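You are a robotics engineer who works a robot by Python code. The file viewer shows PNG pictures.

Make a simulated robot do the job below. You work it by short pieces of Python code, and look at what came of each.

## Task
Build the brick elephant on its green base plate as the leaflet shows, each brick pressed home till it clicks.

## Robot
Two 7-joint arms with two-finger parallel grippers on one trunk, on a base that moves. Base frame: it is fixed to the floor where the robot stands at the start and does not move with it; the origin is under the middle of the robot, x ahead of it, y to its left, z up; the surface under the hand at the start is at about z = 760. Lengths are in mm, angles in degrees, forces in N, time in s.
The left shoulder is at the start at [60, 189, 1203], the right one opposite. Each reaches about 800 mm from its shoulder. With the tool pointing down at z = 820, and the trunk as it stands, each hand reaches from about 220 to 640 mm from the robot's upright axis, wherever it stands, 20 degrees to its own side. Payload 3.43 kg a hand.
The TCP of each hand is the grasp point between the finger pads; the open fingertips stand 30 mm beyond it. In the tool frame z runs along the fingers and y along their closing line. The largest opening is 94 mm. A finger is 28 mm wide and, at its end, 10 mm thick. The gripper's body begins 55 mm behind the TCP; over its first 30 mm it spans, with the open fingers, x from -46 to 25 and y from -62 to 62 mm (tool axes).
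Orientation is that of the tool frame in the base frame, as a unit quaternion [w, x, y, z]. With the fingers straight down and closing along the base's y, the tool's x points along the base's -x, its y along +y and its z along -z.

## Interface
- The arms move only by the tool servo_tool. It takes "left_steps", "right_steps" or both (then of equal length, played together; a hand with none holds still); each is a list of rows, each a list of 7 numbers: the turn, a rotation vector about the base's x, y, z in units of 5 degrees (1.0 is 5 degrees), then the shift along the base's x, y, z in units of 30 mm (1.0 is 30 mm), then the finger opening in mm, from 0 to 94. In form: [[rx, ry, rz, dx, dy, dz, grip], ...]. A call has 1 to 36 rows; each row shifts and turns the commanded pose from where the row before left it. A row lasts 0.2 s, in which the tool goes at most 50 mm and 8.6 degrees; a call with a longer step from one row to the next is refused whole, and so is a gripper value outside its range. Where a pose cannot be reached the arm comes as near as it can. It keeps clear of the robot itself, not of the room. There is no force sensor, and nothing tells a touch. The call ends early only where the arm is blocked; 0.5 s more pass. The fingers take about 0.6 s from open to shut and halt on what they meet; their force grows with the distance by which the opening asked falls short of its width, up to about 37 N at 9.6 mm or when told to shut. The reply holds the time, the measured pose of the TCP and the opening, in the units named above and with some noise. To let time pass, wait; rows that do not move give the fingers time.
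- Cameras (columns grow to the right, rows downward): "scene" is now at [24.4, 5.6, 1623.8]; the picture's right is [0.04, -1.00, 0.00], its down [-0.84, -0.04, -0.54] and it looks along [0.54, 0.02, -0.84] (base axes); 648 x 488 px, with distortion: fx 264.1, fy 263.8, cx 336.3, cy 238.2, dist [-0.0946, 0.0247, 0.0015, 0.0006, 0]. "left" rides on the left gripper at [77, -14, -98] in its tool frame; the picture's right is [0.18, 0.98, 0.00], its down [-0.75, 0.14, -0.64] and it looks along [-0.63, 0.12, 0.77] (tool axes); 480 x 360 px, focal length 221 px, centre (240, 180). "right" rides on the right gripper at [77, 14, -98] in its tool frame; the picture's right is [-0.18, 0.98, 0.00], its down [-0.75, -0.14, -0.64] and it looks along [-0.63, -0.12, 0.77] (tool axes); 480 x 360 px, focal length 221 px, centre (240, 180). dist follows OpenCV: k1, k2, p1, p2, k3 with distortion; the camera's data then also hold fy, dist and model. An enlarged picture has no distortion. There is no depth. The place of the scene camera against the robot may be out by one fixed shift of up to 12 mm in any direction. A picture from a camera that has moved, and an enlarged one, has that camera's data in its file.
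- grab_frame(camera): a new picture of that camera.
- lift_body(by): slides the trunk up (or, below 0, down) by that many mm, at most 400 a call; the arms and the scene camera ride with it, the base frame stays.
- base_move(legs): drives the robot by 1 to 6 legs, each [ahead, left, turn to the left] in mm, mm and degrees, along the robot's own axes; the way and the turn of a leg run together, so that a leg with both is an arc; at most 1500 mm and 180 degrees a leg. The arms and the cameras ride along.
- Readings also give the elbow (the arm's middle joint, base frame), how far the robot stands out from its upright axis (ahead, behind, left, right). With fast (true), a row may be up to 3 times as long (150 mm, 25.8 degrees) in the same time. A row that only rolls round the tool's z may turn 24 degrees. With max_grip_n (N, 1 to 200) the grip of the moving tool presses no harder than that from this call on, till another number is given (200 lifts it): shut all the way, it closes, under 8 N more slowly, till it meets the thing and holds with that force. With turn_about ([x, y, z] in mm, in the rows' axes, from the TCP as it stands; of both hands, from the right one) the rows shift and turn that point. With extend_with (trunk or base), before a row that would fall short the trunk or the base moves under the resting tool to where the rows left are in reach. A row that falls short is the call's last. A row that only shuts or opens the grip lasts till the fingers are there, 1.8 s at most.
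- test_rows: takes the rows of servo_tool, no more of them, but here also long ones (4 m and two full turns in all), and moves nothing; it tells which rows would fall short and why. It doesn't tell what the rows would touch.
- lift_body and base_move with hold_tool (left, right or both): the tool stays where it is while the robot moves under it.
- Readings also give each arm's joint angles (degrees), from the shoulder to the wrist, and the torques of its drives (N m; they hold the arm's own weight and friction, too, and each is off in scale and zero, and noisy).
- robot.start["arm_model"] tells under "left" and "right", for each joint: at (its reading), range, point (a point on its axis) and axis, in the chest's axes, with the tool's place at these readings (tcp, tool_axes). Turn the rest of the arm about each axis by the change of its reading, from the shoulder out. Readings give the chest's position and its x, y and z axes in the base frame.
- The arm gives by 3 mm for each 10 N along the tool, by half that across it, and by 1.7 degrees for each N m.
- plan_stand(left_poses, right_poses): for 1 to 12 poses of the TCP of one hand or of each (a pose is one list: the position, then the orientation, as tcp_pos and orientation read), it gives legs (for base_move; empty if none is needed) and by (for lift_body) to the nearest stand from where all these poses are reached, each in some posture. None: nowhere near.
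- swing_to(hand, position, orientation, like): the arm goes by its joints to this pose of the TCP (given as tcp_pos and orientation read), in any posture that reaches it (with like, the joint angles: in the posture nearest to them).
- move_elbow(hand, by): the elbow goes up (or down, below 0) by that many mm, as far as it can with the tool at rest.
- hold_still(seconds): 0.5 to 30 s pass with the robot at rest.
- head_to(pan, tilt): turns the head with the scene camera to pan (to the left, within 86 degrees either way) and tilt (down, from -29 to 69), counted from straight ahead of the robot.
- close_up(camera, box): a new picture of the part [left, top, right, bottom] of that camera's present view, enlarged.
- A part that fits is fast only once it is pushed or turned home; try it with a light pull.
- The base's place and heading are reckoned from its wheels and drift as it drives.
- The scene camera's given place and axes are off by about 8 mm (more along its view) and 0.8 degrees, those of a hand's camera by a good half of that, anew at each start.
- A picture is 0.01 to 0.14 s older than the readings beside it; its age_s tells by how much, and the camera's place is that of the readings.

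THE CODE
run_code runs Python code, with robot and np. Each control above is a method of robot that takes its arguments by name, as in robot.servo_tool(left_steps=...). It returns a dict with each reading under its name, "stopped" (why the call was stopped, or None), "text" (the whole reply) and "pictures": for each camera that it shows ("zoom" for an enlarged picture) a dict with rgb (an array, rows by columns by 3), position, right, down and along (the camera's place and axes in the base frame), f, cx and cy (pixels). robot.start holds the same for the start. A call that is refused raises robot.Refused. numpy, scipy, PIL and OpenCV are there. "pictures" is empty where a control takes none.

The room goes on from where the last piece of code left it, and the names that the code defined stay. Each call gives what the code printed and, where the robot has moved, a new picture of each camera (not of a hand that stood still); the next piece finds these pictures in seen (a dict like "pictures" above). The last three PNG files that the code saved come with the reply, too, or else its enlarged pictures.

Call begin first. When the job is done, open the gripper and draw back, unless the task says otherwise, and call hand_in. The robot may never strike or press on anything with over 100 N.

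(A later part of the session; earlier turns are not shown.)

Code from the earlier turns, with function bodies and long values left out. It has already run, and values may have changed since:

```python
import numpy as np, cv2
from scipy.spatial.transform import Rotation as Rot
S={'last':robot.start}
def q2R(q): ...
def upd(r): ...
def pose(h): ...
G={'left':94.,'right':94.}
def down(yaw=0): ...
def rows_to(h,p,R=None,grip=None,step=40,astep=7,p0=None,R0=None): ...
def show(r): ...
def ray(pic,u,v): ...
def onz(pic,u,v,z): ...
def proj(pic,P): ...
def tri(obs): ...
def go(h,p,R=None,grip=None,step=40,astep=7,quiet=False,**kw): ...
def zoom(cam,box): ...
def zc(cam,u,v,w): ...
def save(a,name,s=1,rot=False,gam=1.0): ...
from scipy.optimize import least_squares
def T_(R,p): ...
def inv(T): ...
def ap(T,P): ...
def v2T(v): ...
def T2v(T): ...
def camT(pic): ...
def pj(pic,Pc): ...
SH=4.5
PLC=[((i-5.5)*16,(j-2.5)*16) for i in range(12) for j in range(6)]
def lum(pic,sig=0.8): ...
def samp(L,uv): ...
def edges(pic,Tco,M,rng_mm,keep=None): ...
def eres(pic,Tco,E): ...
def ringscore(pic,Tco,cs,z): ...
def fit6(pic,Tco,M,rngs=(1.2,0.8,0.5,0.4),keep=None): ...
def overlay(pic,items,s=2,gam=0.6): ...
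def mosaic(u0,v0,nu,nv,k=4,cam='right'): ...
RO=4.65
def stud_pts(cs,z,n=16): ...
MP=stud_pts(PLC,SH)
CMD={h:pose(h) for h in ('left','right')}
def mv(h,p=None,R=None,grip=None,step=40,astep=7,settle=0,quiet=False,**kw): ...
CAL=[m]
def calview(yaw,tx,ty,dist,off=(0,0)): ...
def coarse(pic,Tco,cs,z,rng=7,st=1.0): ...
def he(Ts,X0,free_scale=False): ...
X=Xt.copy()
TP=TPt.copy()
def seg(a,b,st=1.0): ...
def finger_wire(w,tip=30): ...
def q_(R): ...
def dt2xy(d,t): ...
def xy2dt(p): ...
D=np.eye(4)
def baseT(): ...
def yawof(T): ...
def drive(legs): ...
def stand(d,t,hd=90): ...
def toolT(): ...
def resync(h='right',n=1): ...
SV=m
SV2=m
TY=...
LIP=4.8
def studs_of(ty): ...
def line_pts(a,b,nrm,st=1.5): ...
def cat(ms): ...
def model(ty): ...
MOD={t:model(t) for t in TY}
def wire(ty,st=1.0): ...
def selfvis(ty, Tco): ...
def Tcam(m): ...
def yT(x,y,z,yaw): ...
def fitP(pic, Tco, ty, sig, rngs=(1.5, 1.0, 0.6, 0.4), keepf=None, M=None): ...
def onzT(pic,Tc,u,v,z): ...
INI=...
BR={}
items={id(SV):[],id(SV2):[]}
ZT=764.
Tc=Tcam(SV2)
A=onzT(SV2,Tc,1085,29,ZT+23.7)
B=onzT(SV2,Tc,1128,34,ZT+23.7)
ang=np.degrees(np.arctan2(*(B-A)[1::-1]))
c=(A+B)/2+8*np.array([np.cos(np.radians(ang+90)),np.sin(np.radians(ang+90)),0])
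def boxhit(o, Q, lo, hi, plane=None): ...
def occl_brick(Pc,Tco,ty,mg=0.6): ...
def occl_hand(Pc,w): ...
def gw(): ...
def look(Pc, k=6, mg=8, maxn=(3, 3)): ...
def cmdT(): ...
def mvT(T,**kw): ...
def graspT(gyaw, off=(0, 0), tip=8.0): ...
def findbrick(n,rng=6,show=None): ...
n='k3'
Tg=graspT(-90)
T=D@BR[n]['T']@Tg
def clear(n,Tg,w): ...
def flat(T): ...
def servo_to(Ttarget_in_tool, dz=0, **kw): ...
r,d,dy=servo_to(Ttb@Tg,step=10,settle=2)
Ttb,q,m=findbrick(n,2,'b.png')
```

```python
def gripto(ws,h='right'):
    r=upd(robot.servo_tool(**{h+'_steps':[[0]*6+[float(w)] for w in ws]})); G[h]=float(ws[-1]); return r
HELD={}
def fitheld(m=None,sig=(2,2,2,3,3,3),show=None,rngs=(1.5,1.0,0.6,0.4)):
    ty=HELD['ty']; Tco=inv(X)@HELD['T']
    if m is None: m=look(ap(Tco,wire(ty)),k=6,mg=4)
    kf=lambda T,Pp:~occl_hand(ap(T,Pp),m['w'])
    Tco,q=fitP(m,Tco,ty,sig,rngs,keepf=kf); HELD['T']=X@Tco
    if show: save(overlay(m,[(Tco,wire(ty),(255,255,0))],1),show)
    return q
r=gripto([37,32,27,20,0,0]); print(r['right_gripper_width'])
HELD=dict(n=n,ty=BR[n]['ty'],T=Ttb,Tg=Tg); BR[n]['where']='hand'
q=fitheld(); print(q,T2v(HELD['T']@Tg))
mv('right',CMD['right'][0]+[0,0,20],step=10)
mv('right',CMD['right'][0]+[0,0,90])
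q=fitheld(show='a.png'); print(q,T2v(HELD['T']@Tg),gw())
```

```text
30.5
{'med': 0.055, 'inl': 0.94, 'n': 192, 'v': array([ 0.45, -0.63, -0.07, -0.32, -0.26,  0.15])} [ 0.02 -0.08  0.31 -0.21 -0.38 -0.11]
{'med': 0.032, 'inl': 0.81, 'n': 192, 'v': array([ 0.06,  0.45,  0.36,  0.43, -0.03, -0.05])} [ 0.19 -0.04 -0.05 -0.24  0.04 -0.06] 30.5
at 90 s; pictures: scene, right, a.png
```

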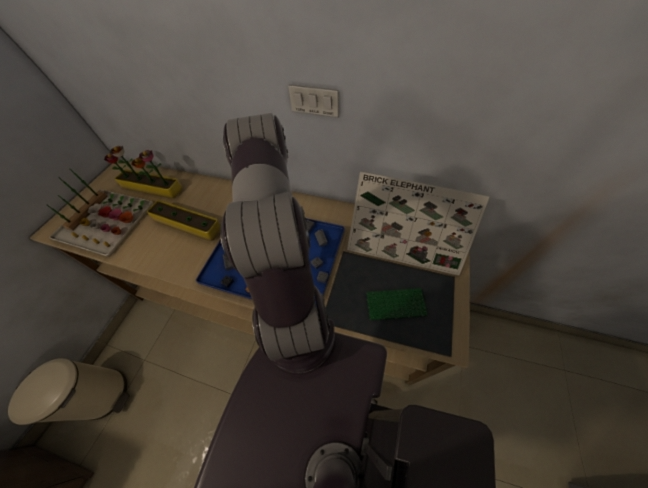

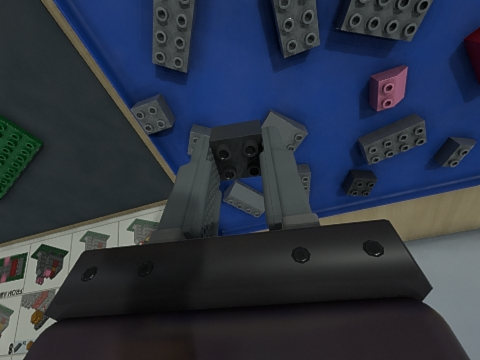

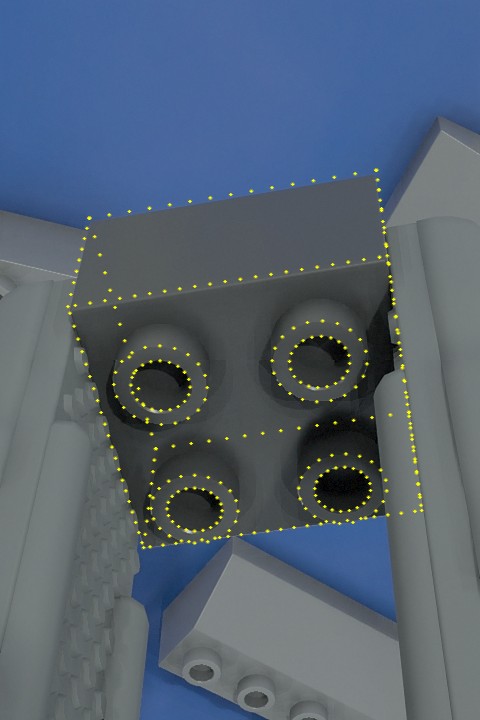

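```python
PL={}   # placed: name -> (ty, pose in plate frame)
def cell(i0,j0,ni,nj,L,yaw): return yT((i0+ni/2-6)*16,(j0+nj/2-3)*16,L*19.2,yaw)
PLATE_OUT=cat([line_pts((-95.9,-47.9,0),(95.9,-47.9,0),(0,-1,0),3),line_pts((-95.9,47.9,0),(95.9,47.9,0),(0,1,0),3),line_pts((-95.9,-47.9,0),(-95.9,47.9,0),(-1,0,0),3),line_pts((95.9,-47.9,0),(95.9,47.9,0),(1,0,0),3)])
def xf(M,T): return (ap(T,M[0]),M[1]@T[:3,:3].T,M[2]@T[:3,:3].T,M[3])
def buildmodel(m,Tcp,held=True,skip=()):
    parts=[(None,MP),(None,PLATE_OUT)]
    for k,(ty,T) in PL.items():
        if k in skip: continue
        kp=selfvis(ty,Tcp@T); parts.append((k,xf(tuple(a[kp] for a in MOD[ty]),T)))
    own=np.concatenate([[str(k)]*len(M[0]) for k,M in parts]); M=cat([M for k,M in parts])
    Pc=ap(Tcp,M[0]); uv=pj(m,Pc); H,W=m['rgb'].shape[:2]
    keep=(Pc[:,2]>20)&(uv[:,0]>4)&(uv[:,0]<W-4)&(uv[:,1]>4)&(uv[:,1]<H-4)
    M=tuple(a[keep] for a in M); Pc=Pc[keep]; own=own[keep]
    hid=occl_hand(Pc,m['w'])
    if held and HELD: hid|=occl_brick(Pc,inv(X)@HELD['T'],HELD['ty'],1.0)
    for k,(ty,T) in PL.items():
        hid|=occl_brick(Pc,Tcp@T,ty,0.4)&(own!=k)
    return tuple(a[~hid] for a in M)
def greenmask(m):
    a=m['rgb'].astype(float)+2; return (a[...,1]>1.35*a[...,0])&(a[...,1]>1.25*a[...,2])
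def coarse_plate(m,Tcp,rng=24,yr=3):
    gm=greenmask(m).astype(float); H,W=gm.shape
    gx,gy=np.meshgrid(np.arange(-130,131,3.),np.arange(-82,83,3.)); Pp=np.c_[gx.ravel(),gy.ravel(),np.zeros(gx.size)]
    Pc=ap(Tcp,Pp); uv=pj(m,Pc); ok=(uv[:,0]>0)&(uv[:,0]<W)&(uv[:,1]>0)&(uv[:,1]<H)&~occl_hand(Pc,m['w'])
    if HELD: ok&=~occl_brick(Pc,inv(X)@HELD['T'],HELD['ty'],1.0)
    g=samp(gm,uv)[ok]; Pp=Pp[ok]; wv=np.where(g>.5,1.,-0.3)
    best=(-1e9,None)
    for yw in np.arange(-yr,yr+.1,1.):
        Q=ap(yT(0,0,0,-yw),Pp)
        for dx in np.arange(-rng,rng+.1,2.):
            ix=np.abs(Q[:,0]-dx)<96
            for dy in np.arange(-rng,rng+.1,2.):
                s=wv[ix&(np.abs(Q[:,1]-dy)<48)].sum()
                if s>best[0]: best=(s,yT(0,0,0,yw)@yT(dx,dy,0,0))
    return Tcp@best[1],best[1]
def refine2d(m,Tcp,rng,held=True,skip=(),yaws=(0,)):
    M=buildmodel(m,Tcp,held,skip); sel=M[3]==1; Pp=M[0][sel][::2]; Nn=M[2][sel][::2]; L=lum(m); best=(-9,None)
    for yw in yaws:
      for dx in np.arange(-rng,rng+.1,1.):
        for dy in np.arange(-rng,rng+.1,1.):
            T=Tcp@yT(dx,dy,0,yw)
            s=np.clip(samp(L,pj(m,ap(T,Pp+.9*Nn)))-samp(L,pj(m,ap(T,Pp-.8*Nn))),-.5,.5).mean()
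            if s>best[0]: best=(s,T)
    return best[1]
def fitplate(m,Tcp,rng=3,held=True,skip=(),yaws=(0,)):
    if rng: Tcp=refine2d(m,Tcp,rng,held,skip,yaws)
    M=buildmodel(m,Tcp,held,skip)
    Tcp,q=fitP(m,Tcp,None,[3,3,3,1,1,2],(1.3,0.9,0.5,0.4),M=M); q['M']=M
    return Tcp,q
def localize(show=None,upd_D=True):
    global D,TP
    Tc=toolT()@X; Tcp=inv(Tc)@D@TP
    m=mosaic(80,0,2,2,3); m['w']=gw()
    Tcp,dd=coarse_plate(m,Tcp)
    Tcp,q=fitplate(m,Tcp,4,yaws=(-1,0,1))
    Tw=Tc@Tcp; v=T2v(inv(D@TP)@Tw)
    print('plate shift',v,'coarse',T2v(dd)[[0,1,5]],q['med'],q['inl'],q['n'])
    if show: save(overlay(m,[(Tcp,q['M'][0],(255,255,0))],1),show)
    if q['inl']>0.6: D=yT(Tw[0,3],Tw[1,3],0,yawof(Tw))@inv(yT(TP[0,3],TP[1,3],0,yawof(TP)))
    return q
TP=yT(TP[0,3],TP[1,3],768.2,yawof(TP))
def armpark(z=920,yaw=0):
    # hand beside the shoulder, over the table, for driving
    B=baseT(); p=ap(B,[290,-430,z]); return mv('right',p,down(yawof(B)-90+yaw))
armpark()
r=stand(-300,-340); print(r['robot x, y, heading'])
T=D@TP@T_(down(90),[0,-5,150]); mvT(T,settle=2); print(S['last']['right_joint angles'],pose('right')[0]-CMD['right'][0])
q=localize('a.png')
```

```text
[-37.5, -340.4, 79.7]
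OFF [2.48 4.47 0.9 ]
[49.3, 25.0, 45.3, 91.6, -0.2, 17.7, 23.0] [2.48 4.47 0.9 ]
plate shift [-6.05 -1.34 -0.56 -0.05 -0.14  0.78] coarse [-5.96 -2.1   1.  ] 0.051 0.99 2323
at 95 s; pictures: scene, right, left, a.png
```

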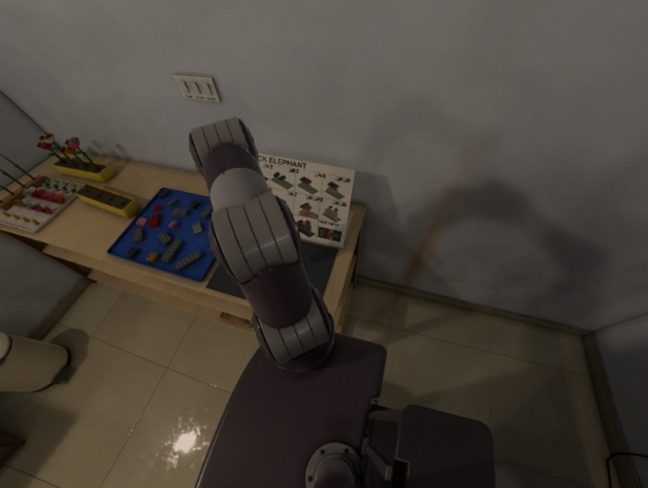

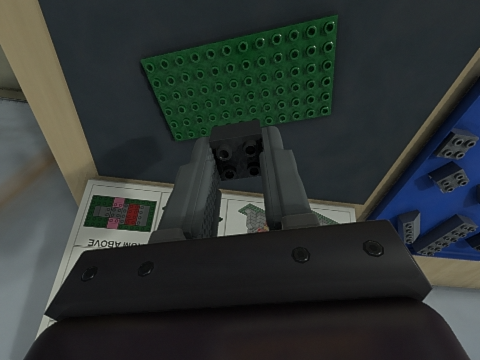

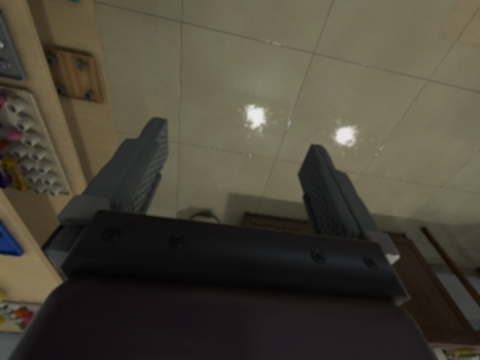

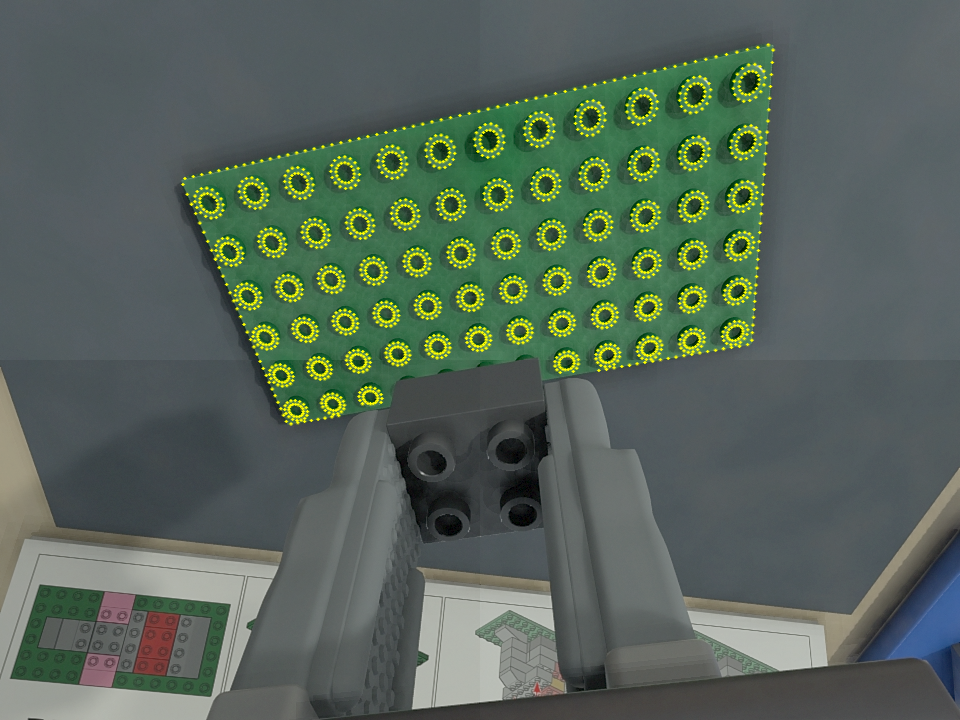

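```python
def sync():
    CMD['right']=(pose('right')[0],CMD['right'][1])
sync()
EST={}
def measure(show=None,rng=3,k=4,hsig=(1,1,1,1,1,1),skip=()):
    # held brick's pose in the plate's frame, from one mosaic
    Tc=toolT()@X; Tcp=inv(Tc)@D@TP
    m=mosaic(120,20,2,2,4) if k==4 else mosaic(120,30,3,3,6)
    m['w']=gw()
    qh=fitheld(m,sig=hsig) if HELD else None
    Tcp,q=fitplate(m,Tcp,rng,skip=skip)
    EST.update(m=m,Tcp=Tcp,q=q,qh=qh,Tpt=inv(X@Tcp))
    if HELD: EST['Tpb']=inv(Tcp)@inv(X)@HELD['T']
    if show:
        it=[(Tcp,q['M'][0],(255,255,0))]
        if HELD: it.append((inv(X)@HELD['T'],wire(HELD['ty']),(255,0,255)))
        save(overlay(m,it,1),show)
    return EST.get('Tpb')
def err(Ttg):
    # held brick against its target, in plate axes: xyz, rotation
    Tpb=EST['Tpb']; return np.r_[Tpb[:3,3]-Ttg[:3,3],Rot.from_matrix(Tpb[:3,:3]@Ttg[:3,:3].T).as_rotvec(degrees=True)]
def rep(Ttg,tag=''):
    print(tag,'err',err(Ttg),'plate',EST['q']['inl'],EST['q']['n'],'held',EST['qh']['inl'],T2v(HELD['T']@HELD['Tg']),'dz cmd',round(CMD['right'][0][2]-pose('right')[0][2],1),'w',gw())
def correct(Ttg,h,tilt=True,gain=1.0,**kw):
    e=err(Ttg); Rw=(D@TP)[:3,:3]
    rv=-e[3:].copy()
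    if not tilt: rv[:2]=0
    dR=Rot.from_rotvec(Rw@rv*gain,degrees=True)
    lever=CMD['right'][1].apply(HELD['T'][:3,3])
    d=Rw@(np.array([0,0,h])-e[:3])*np.array([gain,gain,1])-(dR.apply(lever)-lever)
    return mv('right',CMD['right'][0]+d,dR*CMD['right'][1],**kw)
Ttg=cell(1,3,2,2,0,180)
T=D@TP@yT(0,0,25,0)@Ttg@inv(HELD['T']); mvT(flat(T),settle=2)
measure('a.png'); rep(Ttg)
correct(Ttg,8,step=10,settle=2); measure(); rep(Ttg)
correct(Ttg,6,step=10,settle=2); measure('b.png'); rep(Ttg)
```

```text
err [-0.48  0.85 25.76  0.43  0.45  0.47] plate 0.98 1182 held 0.91 [-0.02 -0.08  0.17 -0.34  0.04 -0.1 ] dz cmd -1.4 w 30.5
 err [ 0.11  0.34  7.3  -0.22 -0.11 -0.06] plate 0.96 1010 held 0.91 [-0.09 -0.1   0.29 -0.38 -0.04 -0.1 ] dz cmd -1.0 w 30.5
 err [ 0.17 -0.14  5.77  0.27  0.35 -0.05] plate 0.96 989 held 0.91 [-0.14 -0.13  0.37 -0.42 -0.08 -0.12] dz cmd -0.4 w 30.5
at 98 s; pictures: scene, right, a.png, b.png
```

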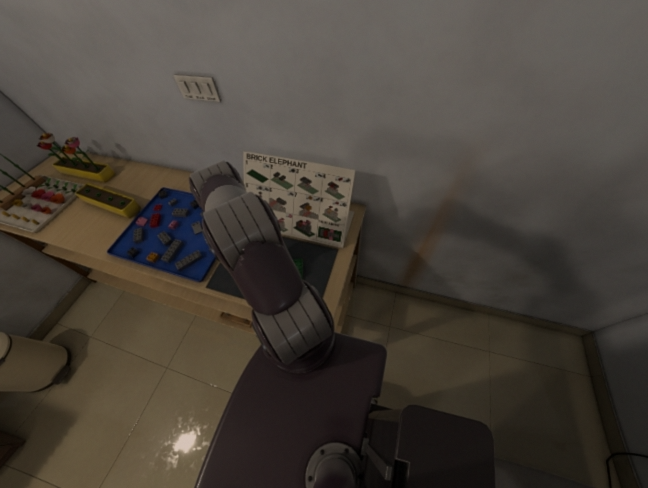

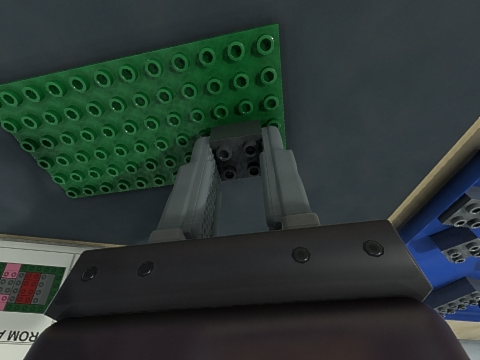

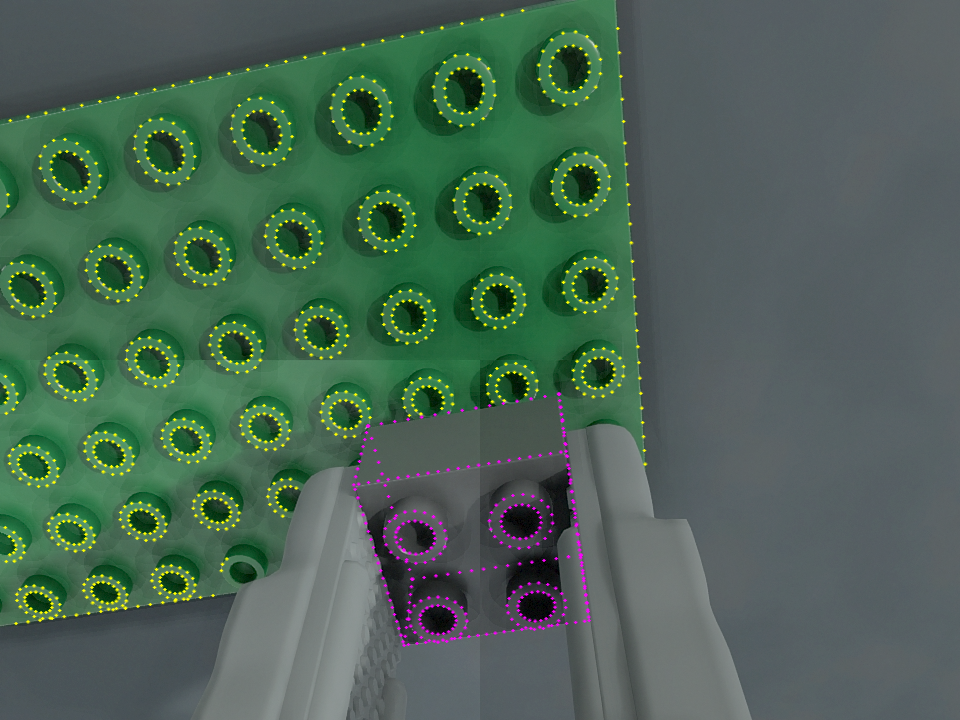

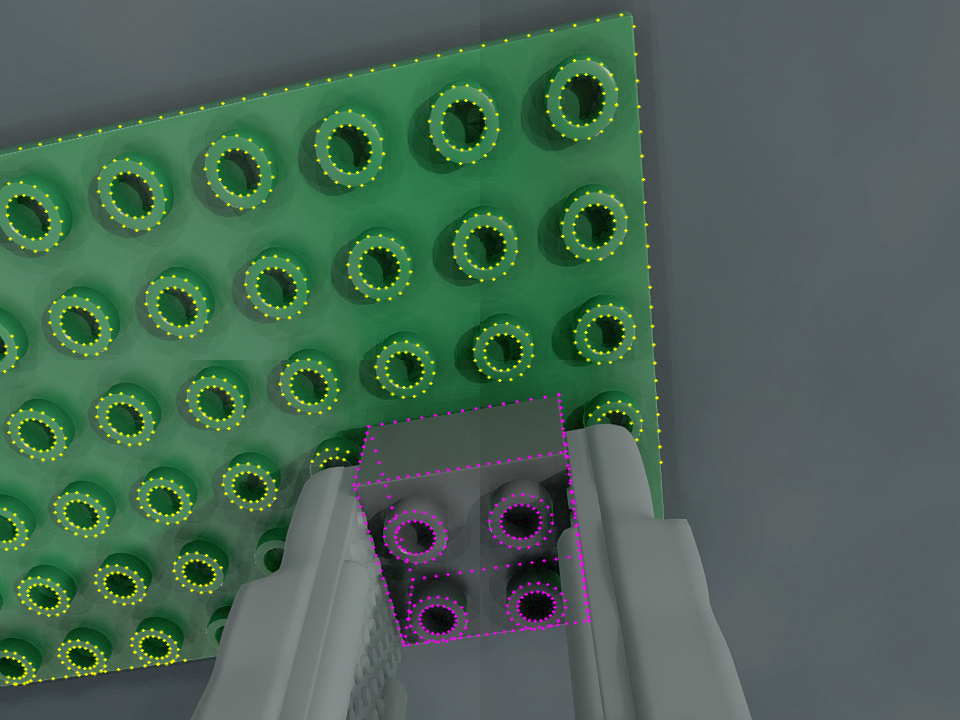

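```python
A=[];b=[]
for m in CAL:
    Tco=m['Tco']; E=edges(m,Tco,PLATE_OUT,0.9,~occl_hand(ap(Tco,PLATE_OUT[0]),94))
    Nn=PLATE_OUT[2][E['ok']]; o=inv(Tco)[:3,3]
    far=((o-E['P'])*Nn).sum(1)<0   # side face not visible
    u0=pj(m,ap(Tco,E['P'])); r0=((E['uv']-u0)*E['n']).sum(1)
    j1=((pj(m,ap(Tco,E['P']+Nn))-u0)*E['n']).sum(1); j2=((pj(m,ap(Tco,E['P']+[0,0,1]))-u0)*E['n']).sum(1)
    A.append(np.c_[j1,j2][far]); b.append(r0[far])
A=np.vstack(A);b=np.concatenate(b)
s=least_squares(lambda v:A@v-b,[0,0],loss='cauchy',f_scale=0.3); print(s.x,len(b),np.median(np.abs(s.fun)))
z=zc('right',238,140,80); save(z['rgb'],'a.png',2,gam=0.5)
```

```text
[-0.05  0.31] 2080 0.10935151436611355
at 98 s; pictures: a.png
```

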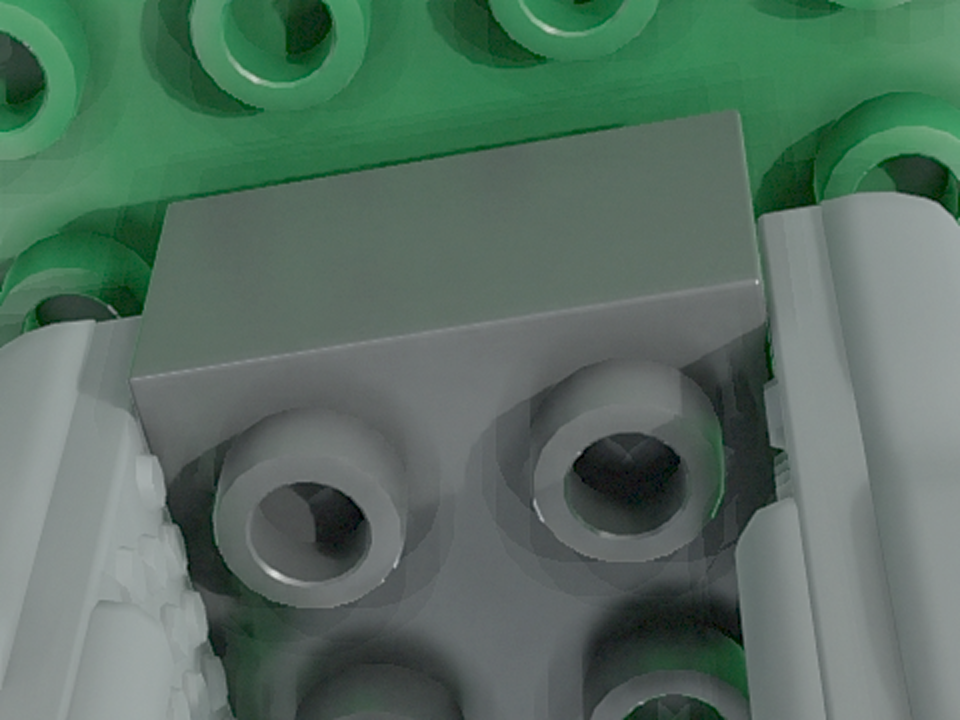

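```python
SH=4.25; MP=stud_pts(PLC,SH); MOD={t:model(t) for t in TY}; TP[2,3]+=0.25
measure(); rep(Ttg)
def dz(d,step=3,settle=1,**kw): return mv('right',CMD['right'][0]+[0,0,d],step=step,settle=settle,quiet=True,**kw)
for k in range(5):
    r=dz(-1.5); measure(); rep(Ttg,'%d'%k); print('   ',round(CMD['right'][0][2],1),r['right_joint torques'])
```

```text
err [ 0.15 -0.16  5.88  0.44  0.37 -0.01] plate 0.98 989 held 0.88 [-0.03 -0.12  0.04 -0.42 -0.22 -0.15] dz cmd -0.4 w 30.5
0 err [ 0.53 -0.36  4.72  0.43  0.36 -0.02] plate 0.98 979 held 0.88 [-0.02 -0.1   0.01 -0.39 -0.2  -0.13] dz cmd 0.3 w 30.5
    810.6 [0.04, -14.38, -8.3, -1.89, 0.13, -0.12, -0.01]
1 err [-0.16 -0.44  3.82  0.45  0.38  0.01] plate 0.98 967 held 0.88 [-0.02 -0.11  0.   -0.43 -0.19 -0.16] dz cmd -0.6 w 30.5
    809.1 [0.35, -13.92, -8.46, -2.49, 0.18, -0.06, 0.02]
2 err [-0.17 -0.47  3.81  0.59  0.38 -0.03] plate 0.98 967 held 0.88 [-0.   -0.1  -0.04 -0.41 -0.14 -0.13] dz cmd -2.1 w 30.5
    807.6 [0.0, -12.54, -7.62, -1.84, 0.23, -0.08, 0.01]
3 err [-0.17 -0.47  3.81  0.69  0.38 -0.01] plate 0.98 965 held 0.87 [ 0.01 -0.1  -0.06 -0.41 -0.15 -0.13] dz cmd -3.6 w 30.5
    806.1 [-0.04, -10.58, -6.4, -1.91, 0.1, -0.32, 0.05]
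4 err [-0.16 -0.46  3.77  0.81  0.41  0.02] plate 0.98 965 held 0.9 [-0.01 -0.11 -0.03 -0.42 -0.15 -0.15] dz cmd -5.0 w 30.5
    804.6 [-0.08, -10.19, -6.41, -1.91, 0.06, -0.3, 0.03]
at 101 s; pictures: scene, 250_zoom.png, 251_zoom.png, 252_zoom.png
```

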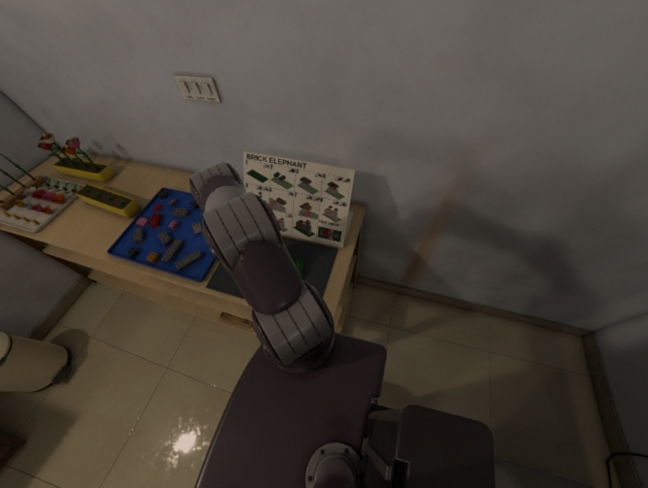

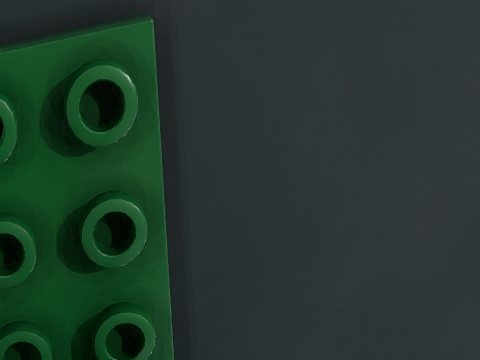

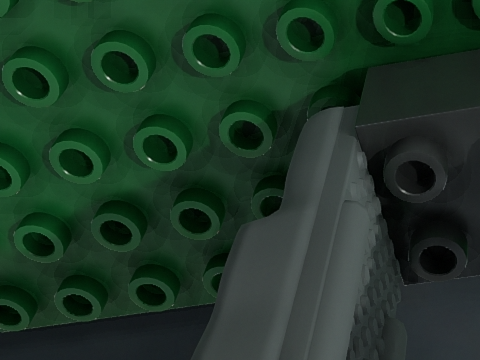

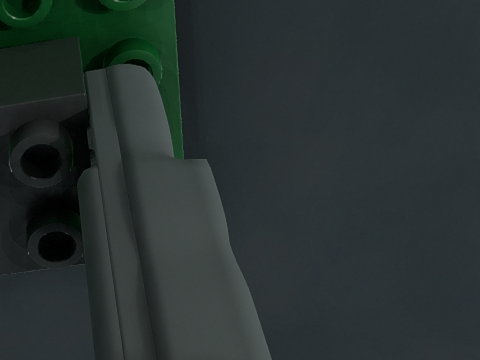

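```python
def blank():
    save(np.zeros((8,8,3),np.uint8),'blank.png')
for k in range(4):
    r=dz(-1.5); measure('a.png'); rep(Ttg,'%d'%k); print('   ',round(CMD['right'][0][2],1),r['right_joint torques'])
    if err(Ttg)[2]<0.8: break
```

```text
0 err [-0.16 -0.45  3.73  0.9   0.41  0.04] plate 0.98 965 held 0.89 [-0.02 -0.12 -0.02 -0.42 -0.14 -0.15] dz cmd -6.5 w 30.5
    803.1 [0.39, -8.59, -5.44, -1.71, 0.05, -0.56, 0.05]
1 err [-0.16 -0.42  3.69  1.05  0.41  0.04] plate 0.98 965 held 0.89 [-0.02 -0.12 -0.   -0.42 -0.17 -0.15] dz cmd -8.0 w 30.5
    801.6 [0.02, -7.85, -4.6, -1.4, 0.09, -0.46, 0.02]
2 err [-0.16 -0.44  3.68  1.16  0.4   0.02] plate 0.98 964 held 0.88 [-0.01 -0.11 -0.03 -0.4  -0.16 -0.13] dz cmd -9.4 w 30.5
    800.1 [-0.08, -6.47, -4.06, -1.23, 0.17, -0.5, 0.03]
3 err [-0.17 -0.41  3.65  1.2   0.44  0.06] plate 0.98 964 held 0.9 [-0.02 -0.13 -0.   -0.44 -0.17 -0.16] dz cmd -10.9 w 30.5
    798.6 [0.16, -5.48, -3.22, -1.15, 0.15, -0.53, 0.0]
at 103 s; pictures: scene, a.png
```

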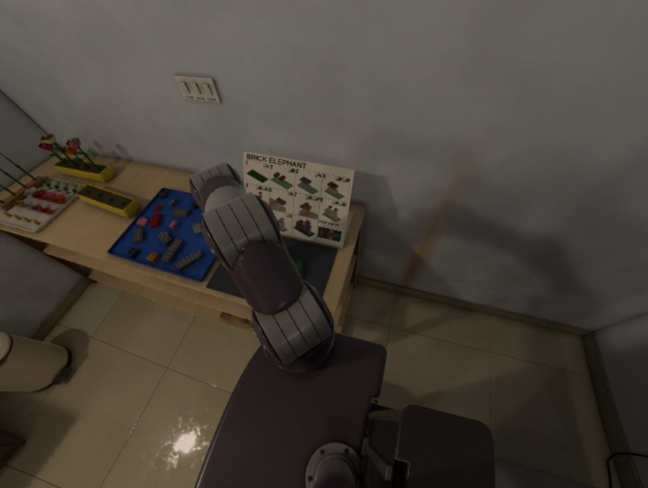

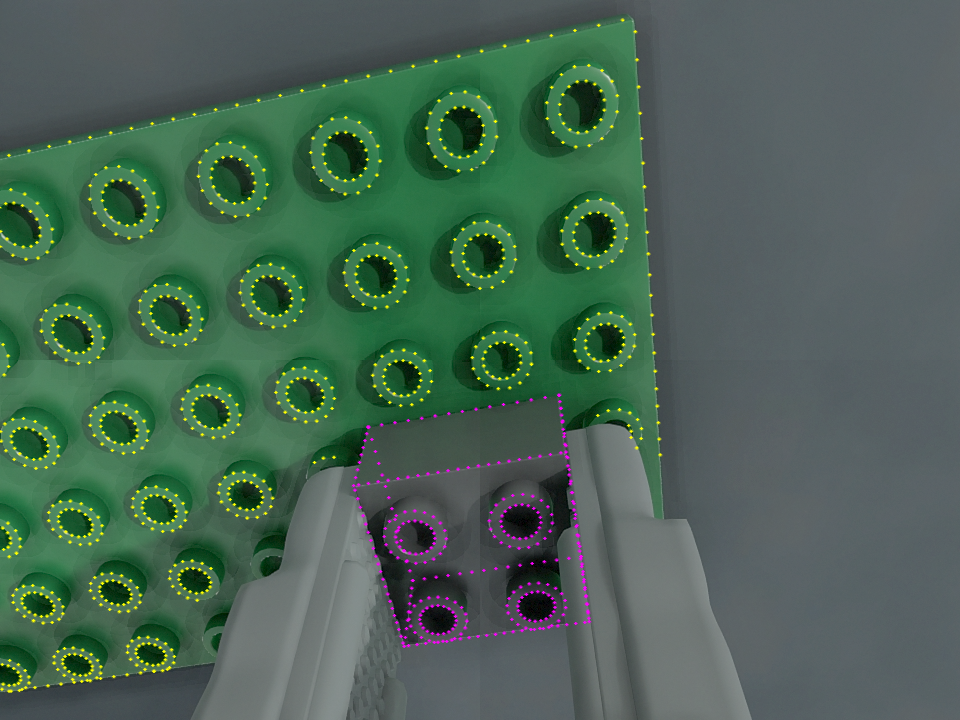

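```python
dz(12.5); measure(); rep(Ttg,'up')
for k in range(3):
    correct(Ttg@yT(0,-0.1,0,0),5.0,step=10,settle=2); measure(); rep(Ttg,'c')
    e=err(Ttg)
    if abs(e[0])<0.15 and abs(e[1]-0.1)<0.15: break
for k in range(3):
    r=dz(-1.5); measure('a.png'); rep(Ttg,'%d'%k); print('   ',round(CMD['right'][0][2],1),r['right_joint torques'])
```

```text
up err [ 0.21 -0.73  4.85  0.44  0.37  0.01] plate 0.99 977 held 0.87 [-0.01 -0.12  0.01 -0.43 -0.24 -0.15] dz cmd -0.5 w 30.5
c err [-0.12 -0.07  5.18 -0.13 -0.13 -0.  ] plate 0.98 986 held 0.85 [ 0.02 -0.1  -0.03 -0.41 -0.24 -0.14] dz cmd -1.3 w 30.5
c err [ 0.38  0.78  5.12 -0.16 -0.13 -0.02] plate 0.99 992 held 0.86 [ 0.02 -0.11 -0.03 -0.42 -0.24 -0.14] dz cmd -1.2 w 30.5
c err [ 0.12 -0.6   4.94 -0.16 -0.11 -0.  ] plate 0.98 978 held 0.86 [ 0.02 -0.11 -0.04 -0.43 -0.22 -0.14] dz cmd 0.1 w 30.5
0 err [ 0.71 -1.01  3.95  0.19  0.24 -0.07] plate 0.99 980 held 0.87 [ 0.02 -0.11 -0.04 -0.46 -0.23 -0.16] dz cmd -1.6 w 30.5
    809.4 [-0.38, -13.39, -8.95, -2.76, 0.06, -0.09, 0.0]
1 err [ 0.31 -0.81  3.89  0.32  0.22 -0.05] plate 0.99 971 held 0.88 [-0.01 -0.13 -0.02 -0.44 -0.17 -0.16] dz cmd -3.1 w 30.5
    807.9 [-0.28, -12.47, -7.44, -2.0, 0.32, -0.19, -0.09]
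2 err [ 0.13 -0.71  3.96  0.22  0.17 -0.09] plate 0.99 969 held 0.88 [ 0.03 -0.1  -0.08 -0.39 -0.13 -0.12] dz cmd -3.5 w 30.5
    806.4 [-0.43, -12.49, -7.53, -2.66, 0.19, -0.54, 0.04]
at 109 s; pictures: scene, a.png
```

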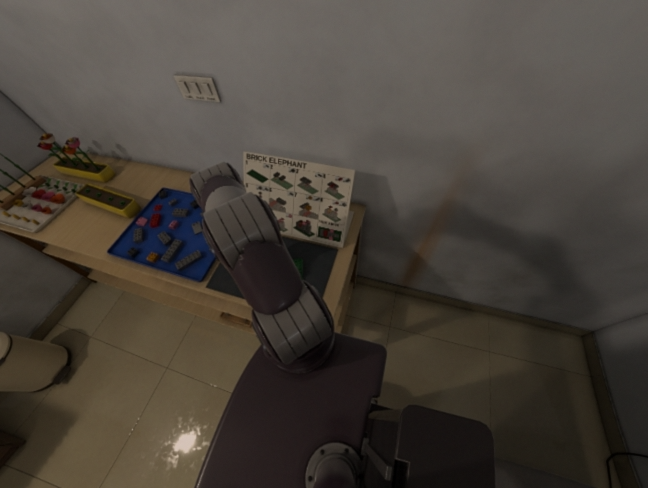

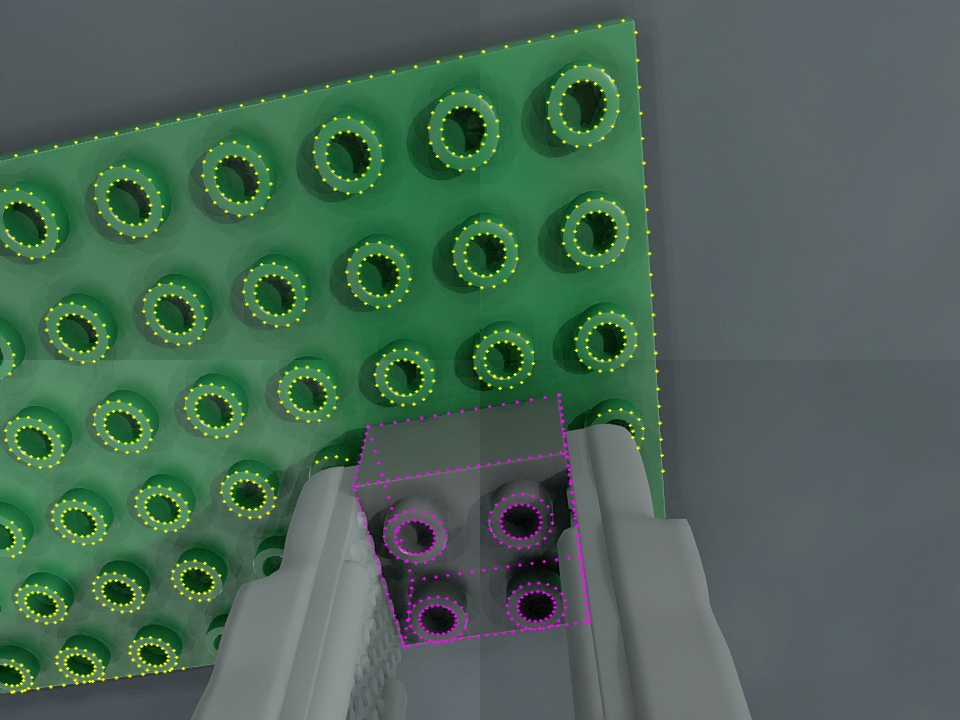

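```python
def dp(d,step=3,settle=1,**kw):
    return mv('right',CMD['right'][0]+(D@TP)[:3,:3]@np.array(d,float),step=step,settle=settle,quiet=True,**kw)
for k in range(5):
    r=dp([0,0.5,0]); measure('a.png'); rep(Ttg,'%d'%k); print('   ',round(CMD['right'][0][2],1),r['right_joint torques'],r['chest position'])
    if err(Ttg)[2]<3.2 or err(Ttg)[1]>0.5: break
```

```text
0 err [ 0.12 -0.68  3.94  0.21  0.15 -0.08] plate 0.98 966 held 0.89 [ 0.03 -0.1  -0.08 -0.39 -0.14 -0.13] dz cmd -3.5 w 30.5
    806.4 [-0.15, -12.3, -7.92, -2.69, 0.17, -0.55, 0.09] [-36.9, -337.9, 1207.1]
1 err [ 0.12 -0.58  3.91  0.24  0.31  0.  ] plate 0.98 964 held 0.87 [ 0.02 -0.11 -0.06 -0.42 -0.17 -0.15] dz cmd -3.5 w 30.5
    806.4 [0.36, -12.54, -7.5, -2.42, -0.02, -0.4, 0.08] [-37.0, -337.6, 1207.0]
2 err [-0.1   0.42  2.62  0.02  0.18  0.  ] plate 0.98 949 held 0.88 [ 0.03 -0.1  -0.07 -0.42 -0.17 -0.14] dz cmd -2.8 w 30.5
    806.4 [0.5, -13.2, -8.06, -2.42, 0.06, -0.42, -0.01] [-36.8, -338.4, 1206.8]
at 110 s; pictures: scene, a.png
```

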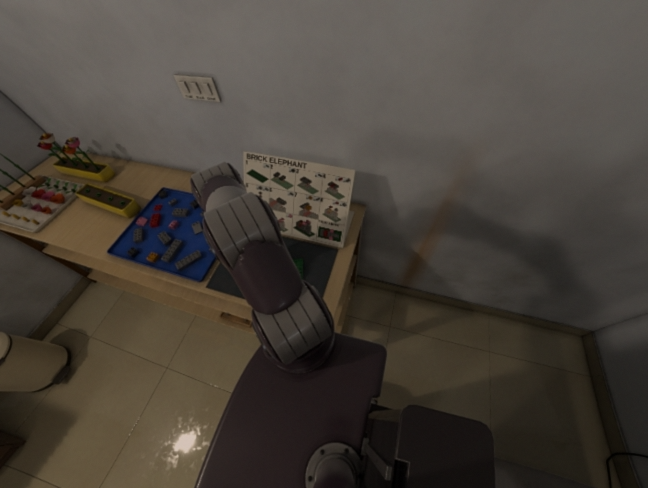

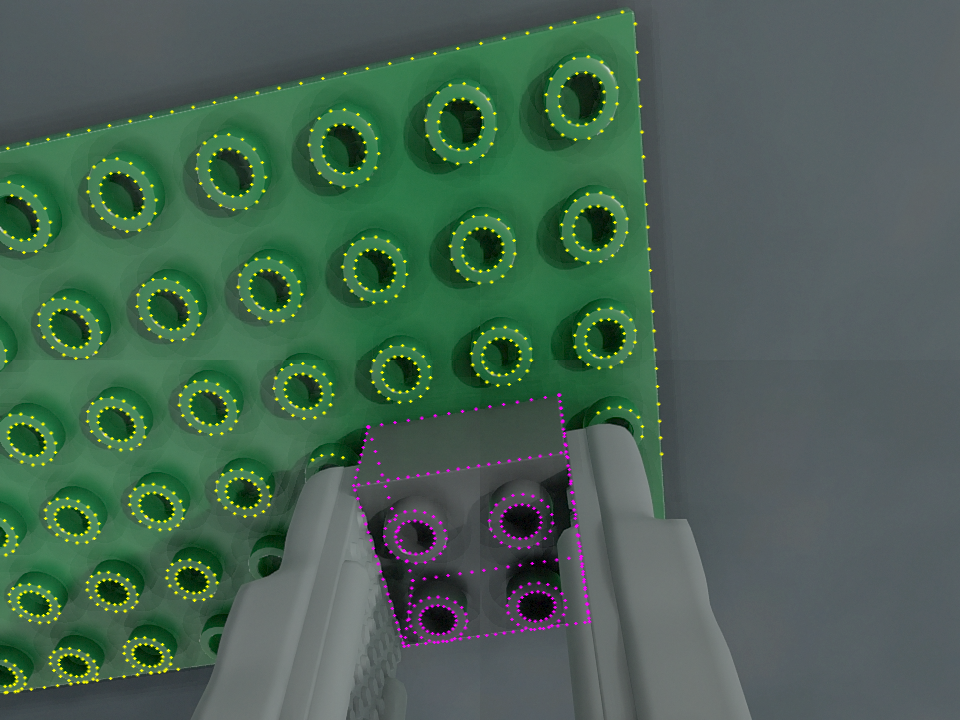

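```python
for k in range(7):
    r=dz(-1.5); measure('a.png'); rep(Ttg,'%d'%k); print('   ',round(CMD['right'][0][2],1),r['right_joint torques'])
    if err(Ttg)[2]<0.1: break
```

```text
0 err [-0.1   0.39  2.62  0.02  0.09 -0.02] plate 0.98 960 held 0.89 [ 0.03 -0.1  -0.09 -0.41 -0.13 -0.12] dz cmd -4.2 w 30.5
    804.9 [-0.02, -12.71, -7.7, -2.16, 0.19, -0.63, -0.01]
1 err [-0.11  0.37  1.22  0.06  0.05 -0.  ] plate 0.98 928 held 0.89 [ 0.04 -0.09 -0.1  -0.37 -0.12 -0.11] dz cmd -3.7 w 30.5
    803.4 [0.05, -12.12, -7.51, -2.45, 0.23, -0.55, 0.03]
2 err [-0.1   0.32 -0.18  0.19  0.03  0.01] plate 0.98 921 held 0.92 [ 0.05 -0.09 -0.13 -0.37 -0.1  -0.1 ] dz cmd -4.3 w 30.5
    801.9 [-0.45, -11.57, -6.74, -1.78, 0.38, -0.21, -0.01]
at 112 s; pictures: scene, a.png
```

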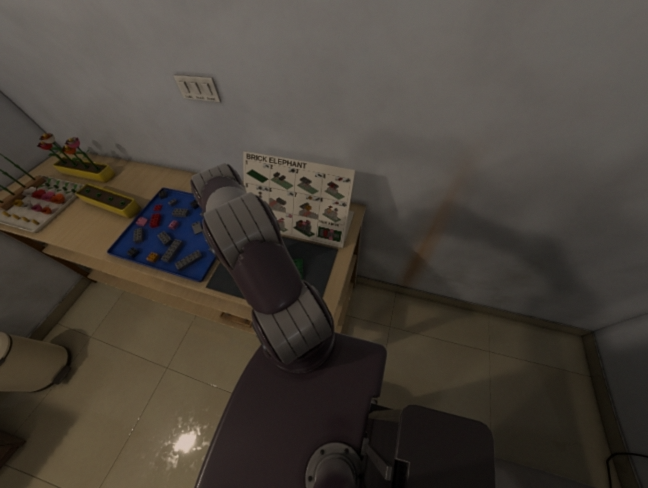

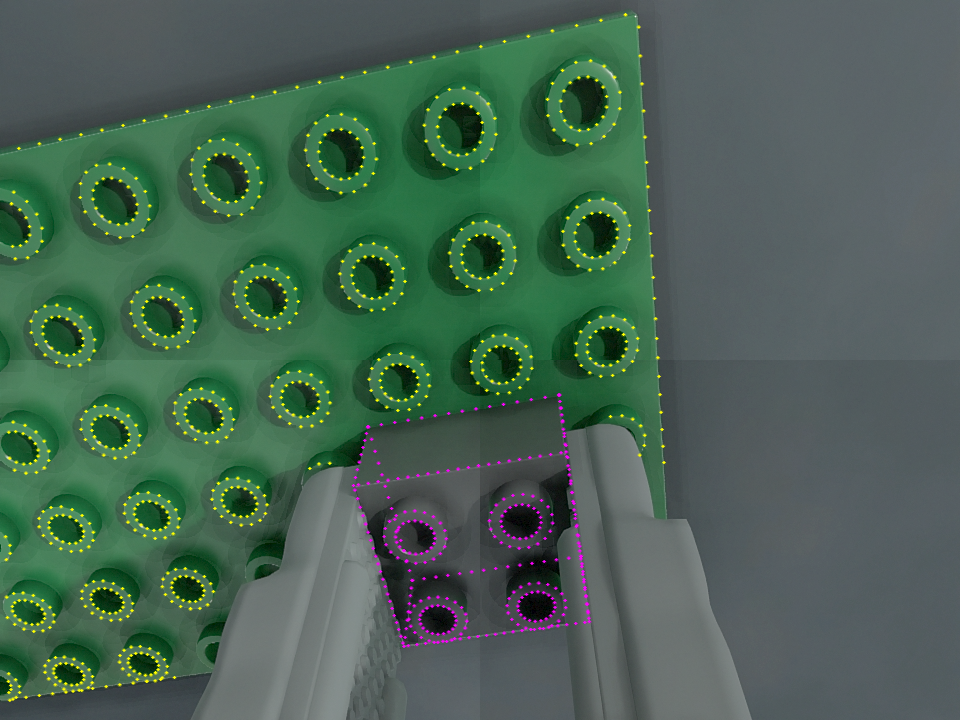

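```python
for k in range(2):
    r=dz(-2.5); measure(); rep(Ttg,'%d'%k); print('   ',round(CMD['right'][0][2],1),r['right_joint torques'])
zc0=pose('right')[0][2]
r=dz(9); measure(); rep(Ttg,'unload'); print(pose('right')[0], r['right_joint torques'])
r=dz(3); measure('a.png'); rep(Ttg,'pull'); print(pose('right')[0], r['right_joint torques'],T2v(inv(D@TP)@toolT()@X@EST['Tcp']))
r=dz(-3.5)
```

```text
0 err [-0.11  0.35 -0.23  0.22  0.15  0.02] plate 0.98 921 held 0.9 [ 0.04 -0.1  -0.11 -0.39 -0.11 -0.12] dz cmd -6.8 w 30.5
    799.4 [-0.54, -10.36, -5.84, -1.45, 0.17, -0.67, 0.08]
1 err [-0.11  0.4  -0.28  0.29  0.16  0.04] plate 0.99 921 held 0.92 [ 0.02 -0.11 -0.07 -0.41 -0.16 -0.14] dz cmd -9.2 w 30.5
    796.9 [-1.13, -6.41, -3.8, -1.1, 0.47, -0.62, 0.02]
unload err [-0.14  0.33 -0.19  0.23  0.18  0.03] plate 0.98 932 held 0.89 [ 0.06 -0.09 -0.15 -0.42 -0.13 -0.12] dz cmd -1.6 w 30.5
[467.5 -68.2 807.5] [-0.26, -13.55, -8.99, -2.53, 0.04, 0.1, 0.12]
pull err [-0.12  0.38 -0.24  0.26  0.17  0.05] plate 0.98 926 held 0.9 [ 0.03 -0.1  -0.09 -0.42 -0.15 -0.14] dz cmd -0.6 w 30.5
[466.4 -68.8 809.5] [0.49, -14.3, -9.25, -2.52, 0.07, 0.08, 0.08] [-0.85  0.39  3.27 -0.11  0.13 -0.04]
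at 115 s; pictures: scene, a.png
```

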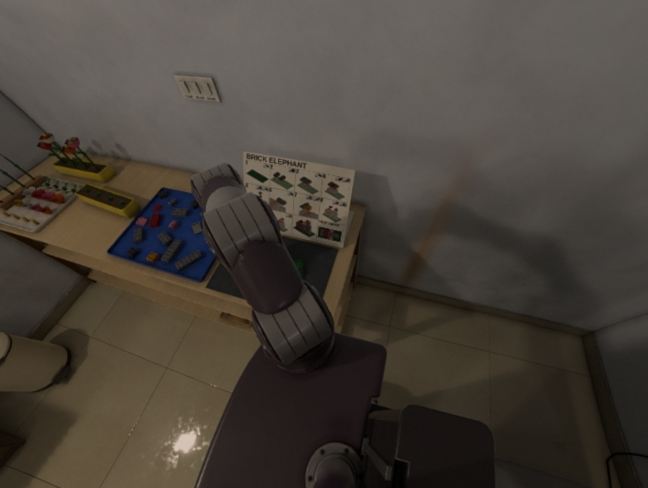

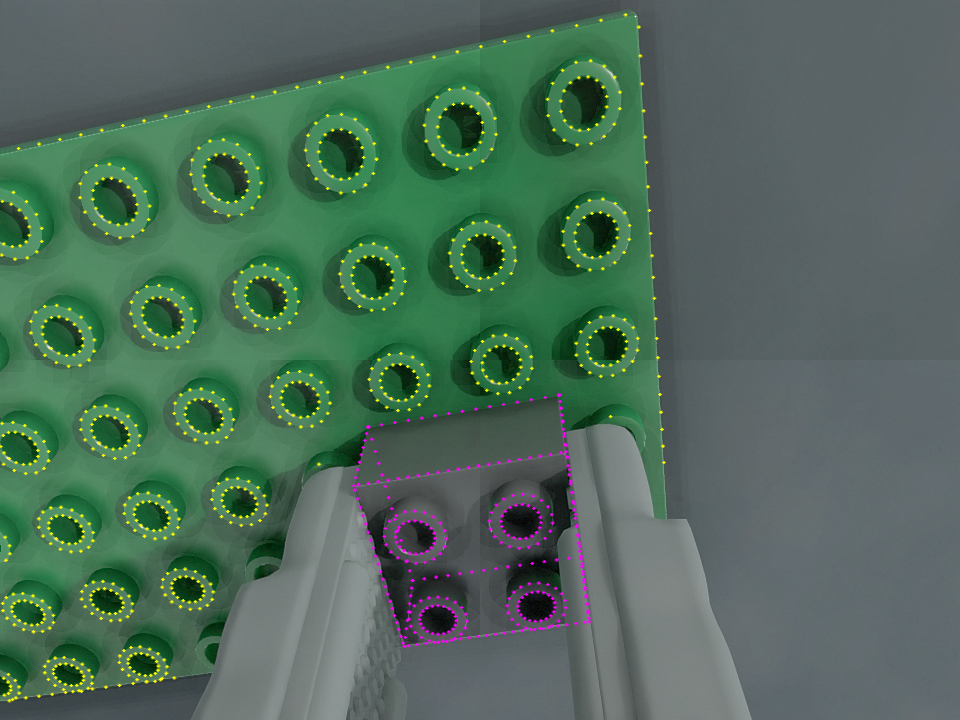

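```python
def release(Ttg,w=None,up=60):
    global HELD
    n=HELD['n']; w0=gw(); w=w0+11 if w is None else w
    gripto([w0-4,w0,w0+3,w,w])
    PL[n]=(HELD['ty'],Ttg); BR[n]['where']='built'; HELD={}
    dz(20,step=8,settle=0); dz(up-20,step=30,settle=1)
def checkplaced(n,show=None):
    # free look at a placed brick: its pose against the rest
    Tc=toolT()@X; Tcp=inv(Tc)@D@TP
    m=mosaic(120,0,2,2,4); m['w']=gw()
    Tcp,q=fitplate(m,Tcp,4,skip=(n,))
    ty,Ttg=PL[n]
    def kf(T,Pp):
        Pc=ap(T,Pp); hid=occl_hand(Pc,m['w'])
        for k,(t2,T2) in PL.items():
            if k!=n: hid|=occl_brick(Pc,Tcp@T2,t2,0.3)
        return ~hid
    Tco,qb=fitP(m,Tcp@Ttg,ty,[1,1,2,2,2,2],(2.5,1.5,1,.6,.4),keepf=kf)
    Tpb=inv(Tcp)@Tco
    print('check',n,np.r_[Tpb[:3,3]-Ttg[:3,3],Rot.from_matrix(Tpb[:3,:3]@Ttg[:3,:3].T).as_rotvec(degrees=True)],qb['inl'],qb['n'],'plate',q['inl'],q['n'],T2v(inv(D@TP)@Tc@Tcp))
    if show: save(overlay(m,[(Tcp@Ttg,MOD[ty][0],(255,0,255))],1),show)
    EST.update(m=m,Tcp=Tcp)
release(Ttg,up=35)
checkplaced('k3','a.png')
def traylook(show=None):
    # find the odometry drift from the bricks that still lie in the tray
    global D
    Tc=toolT()@X; m=mosaic(80,0,2,2,3); m['w']=gw(); L=lum(m); H,W=L.shape
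    Ms=cat([xf(tuple(a[MOD[b['ty']][3]==1][::2] for a in MOD[b['ty']]),b['T']) for b in BR.values() if b['where']=='tray'])
    Tcw=inv(Tc)@D; Pc=ap(Tcw,Ms[0]); uv=pj(m,Pc)
    ok=(uv[:,0]>20)&(uv[:,0]<W-20)&(uv[:,1]>20)&(uv[:,1]<H-20)&~occl_hand(Pc,m['w'])
    Pp=Ms[0][ok];Nn=Ms[2][ok]; c=Pp.mean(0); C=yT(c[0],c[1],0,0); res=[]
    for yw in (-2,-1,0,1,2):
      for dx in np.arange(-18,18.1,1.):
        for dy in np.arange(-18,18.1,1.):
            dT=C@yT(dx,dy,0,yw)@inv(C); T=Tcw@dT
            res.append((np.clip(samp(L,pj(m,ap(T,Pp+.9*Nn)))-samp(L,pj(m,ap(T,Pp-.8*Nn))),-.5,.5).mean(),dx,dy,yw))
    res.sort(reverse=True); b=res[0]; alt=[a for a in res if np.hypot(a[1]-b[1],a[2]-b[2])>6][0]
    print('tray drift',np.round(b,2),'next',np.round(alt,2),ok.sum())
    D=D@C@yT(b[1],b[2],0,b[3])@inv(C)
    if show: save(overlay(m,[(inv(Tc)@D,Pp,(255,255,0))],1),show)
    return b[0],alt[0]
for n in ('k4','k2','k1'):
    print(n,yawof(BR[n]['T']),[(g,clear(n,graspT(g),44)) for g in (0,90)])
```

```text
check k3 [ 0.05 -0.02  0.08 -0.09 -0.39 -0.13] 0.97 240 plate 0.98 1290 [-0.09  0.35  0.37  0.05  0.1   0.08]
k4 63.23971598972296 [(0, [(np.float64(-13.7), 'rim'), (np.float64(20.1), 'g24c')]), (90, [(np.float64(-0.8), 'rim'), (np.float64(19.8), 'g24c')])]
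k2 -34.05075911564693 [(0, [(np.float64(27.0), 'rim'), (np.float64(28.3), 'g24a')]), (90, [(np.float64(5.4), 'g24a'), (np.float64(17.1), 'rim')])]
k1 28.855368645316368 [(0, [(np.float64(-6.9), 'rim'), (np.float64(33.2), 'rp')]), (90, [(np.float64(-4.7), 'rim'), (np.float64(22.7), 'rp')])]
at 118 s; pictures: scene, right, a.png
```

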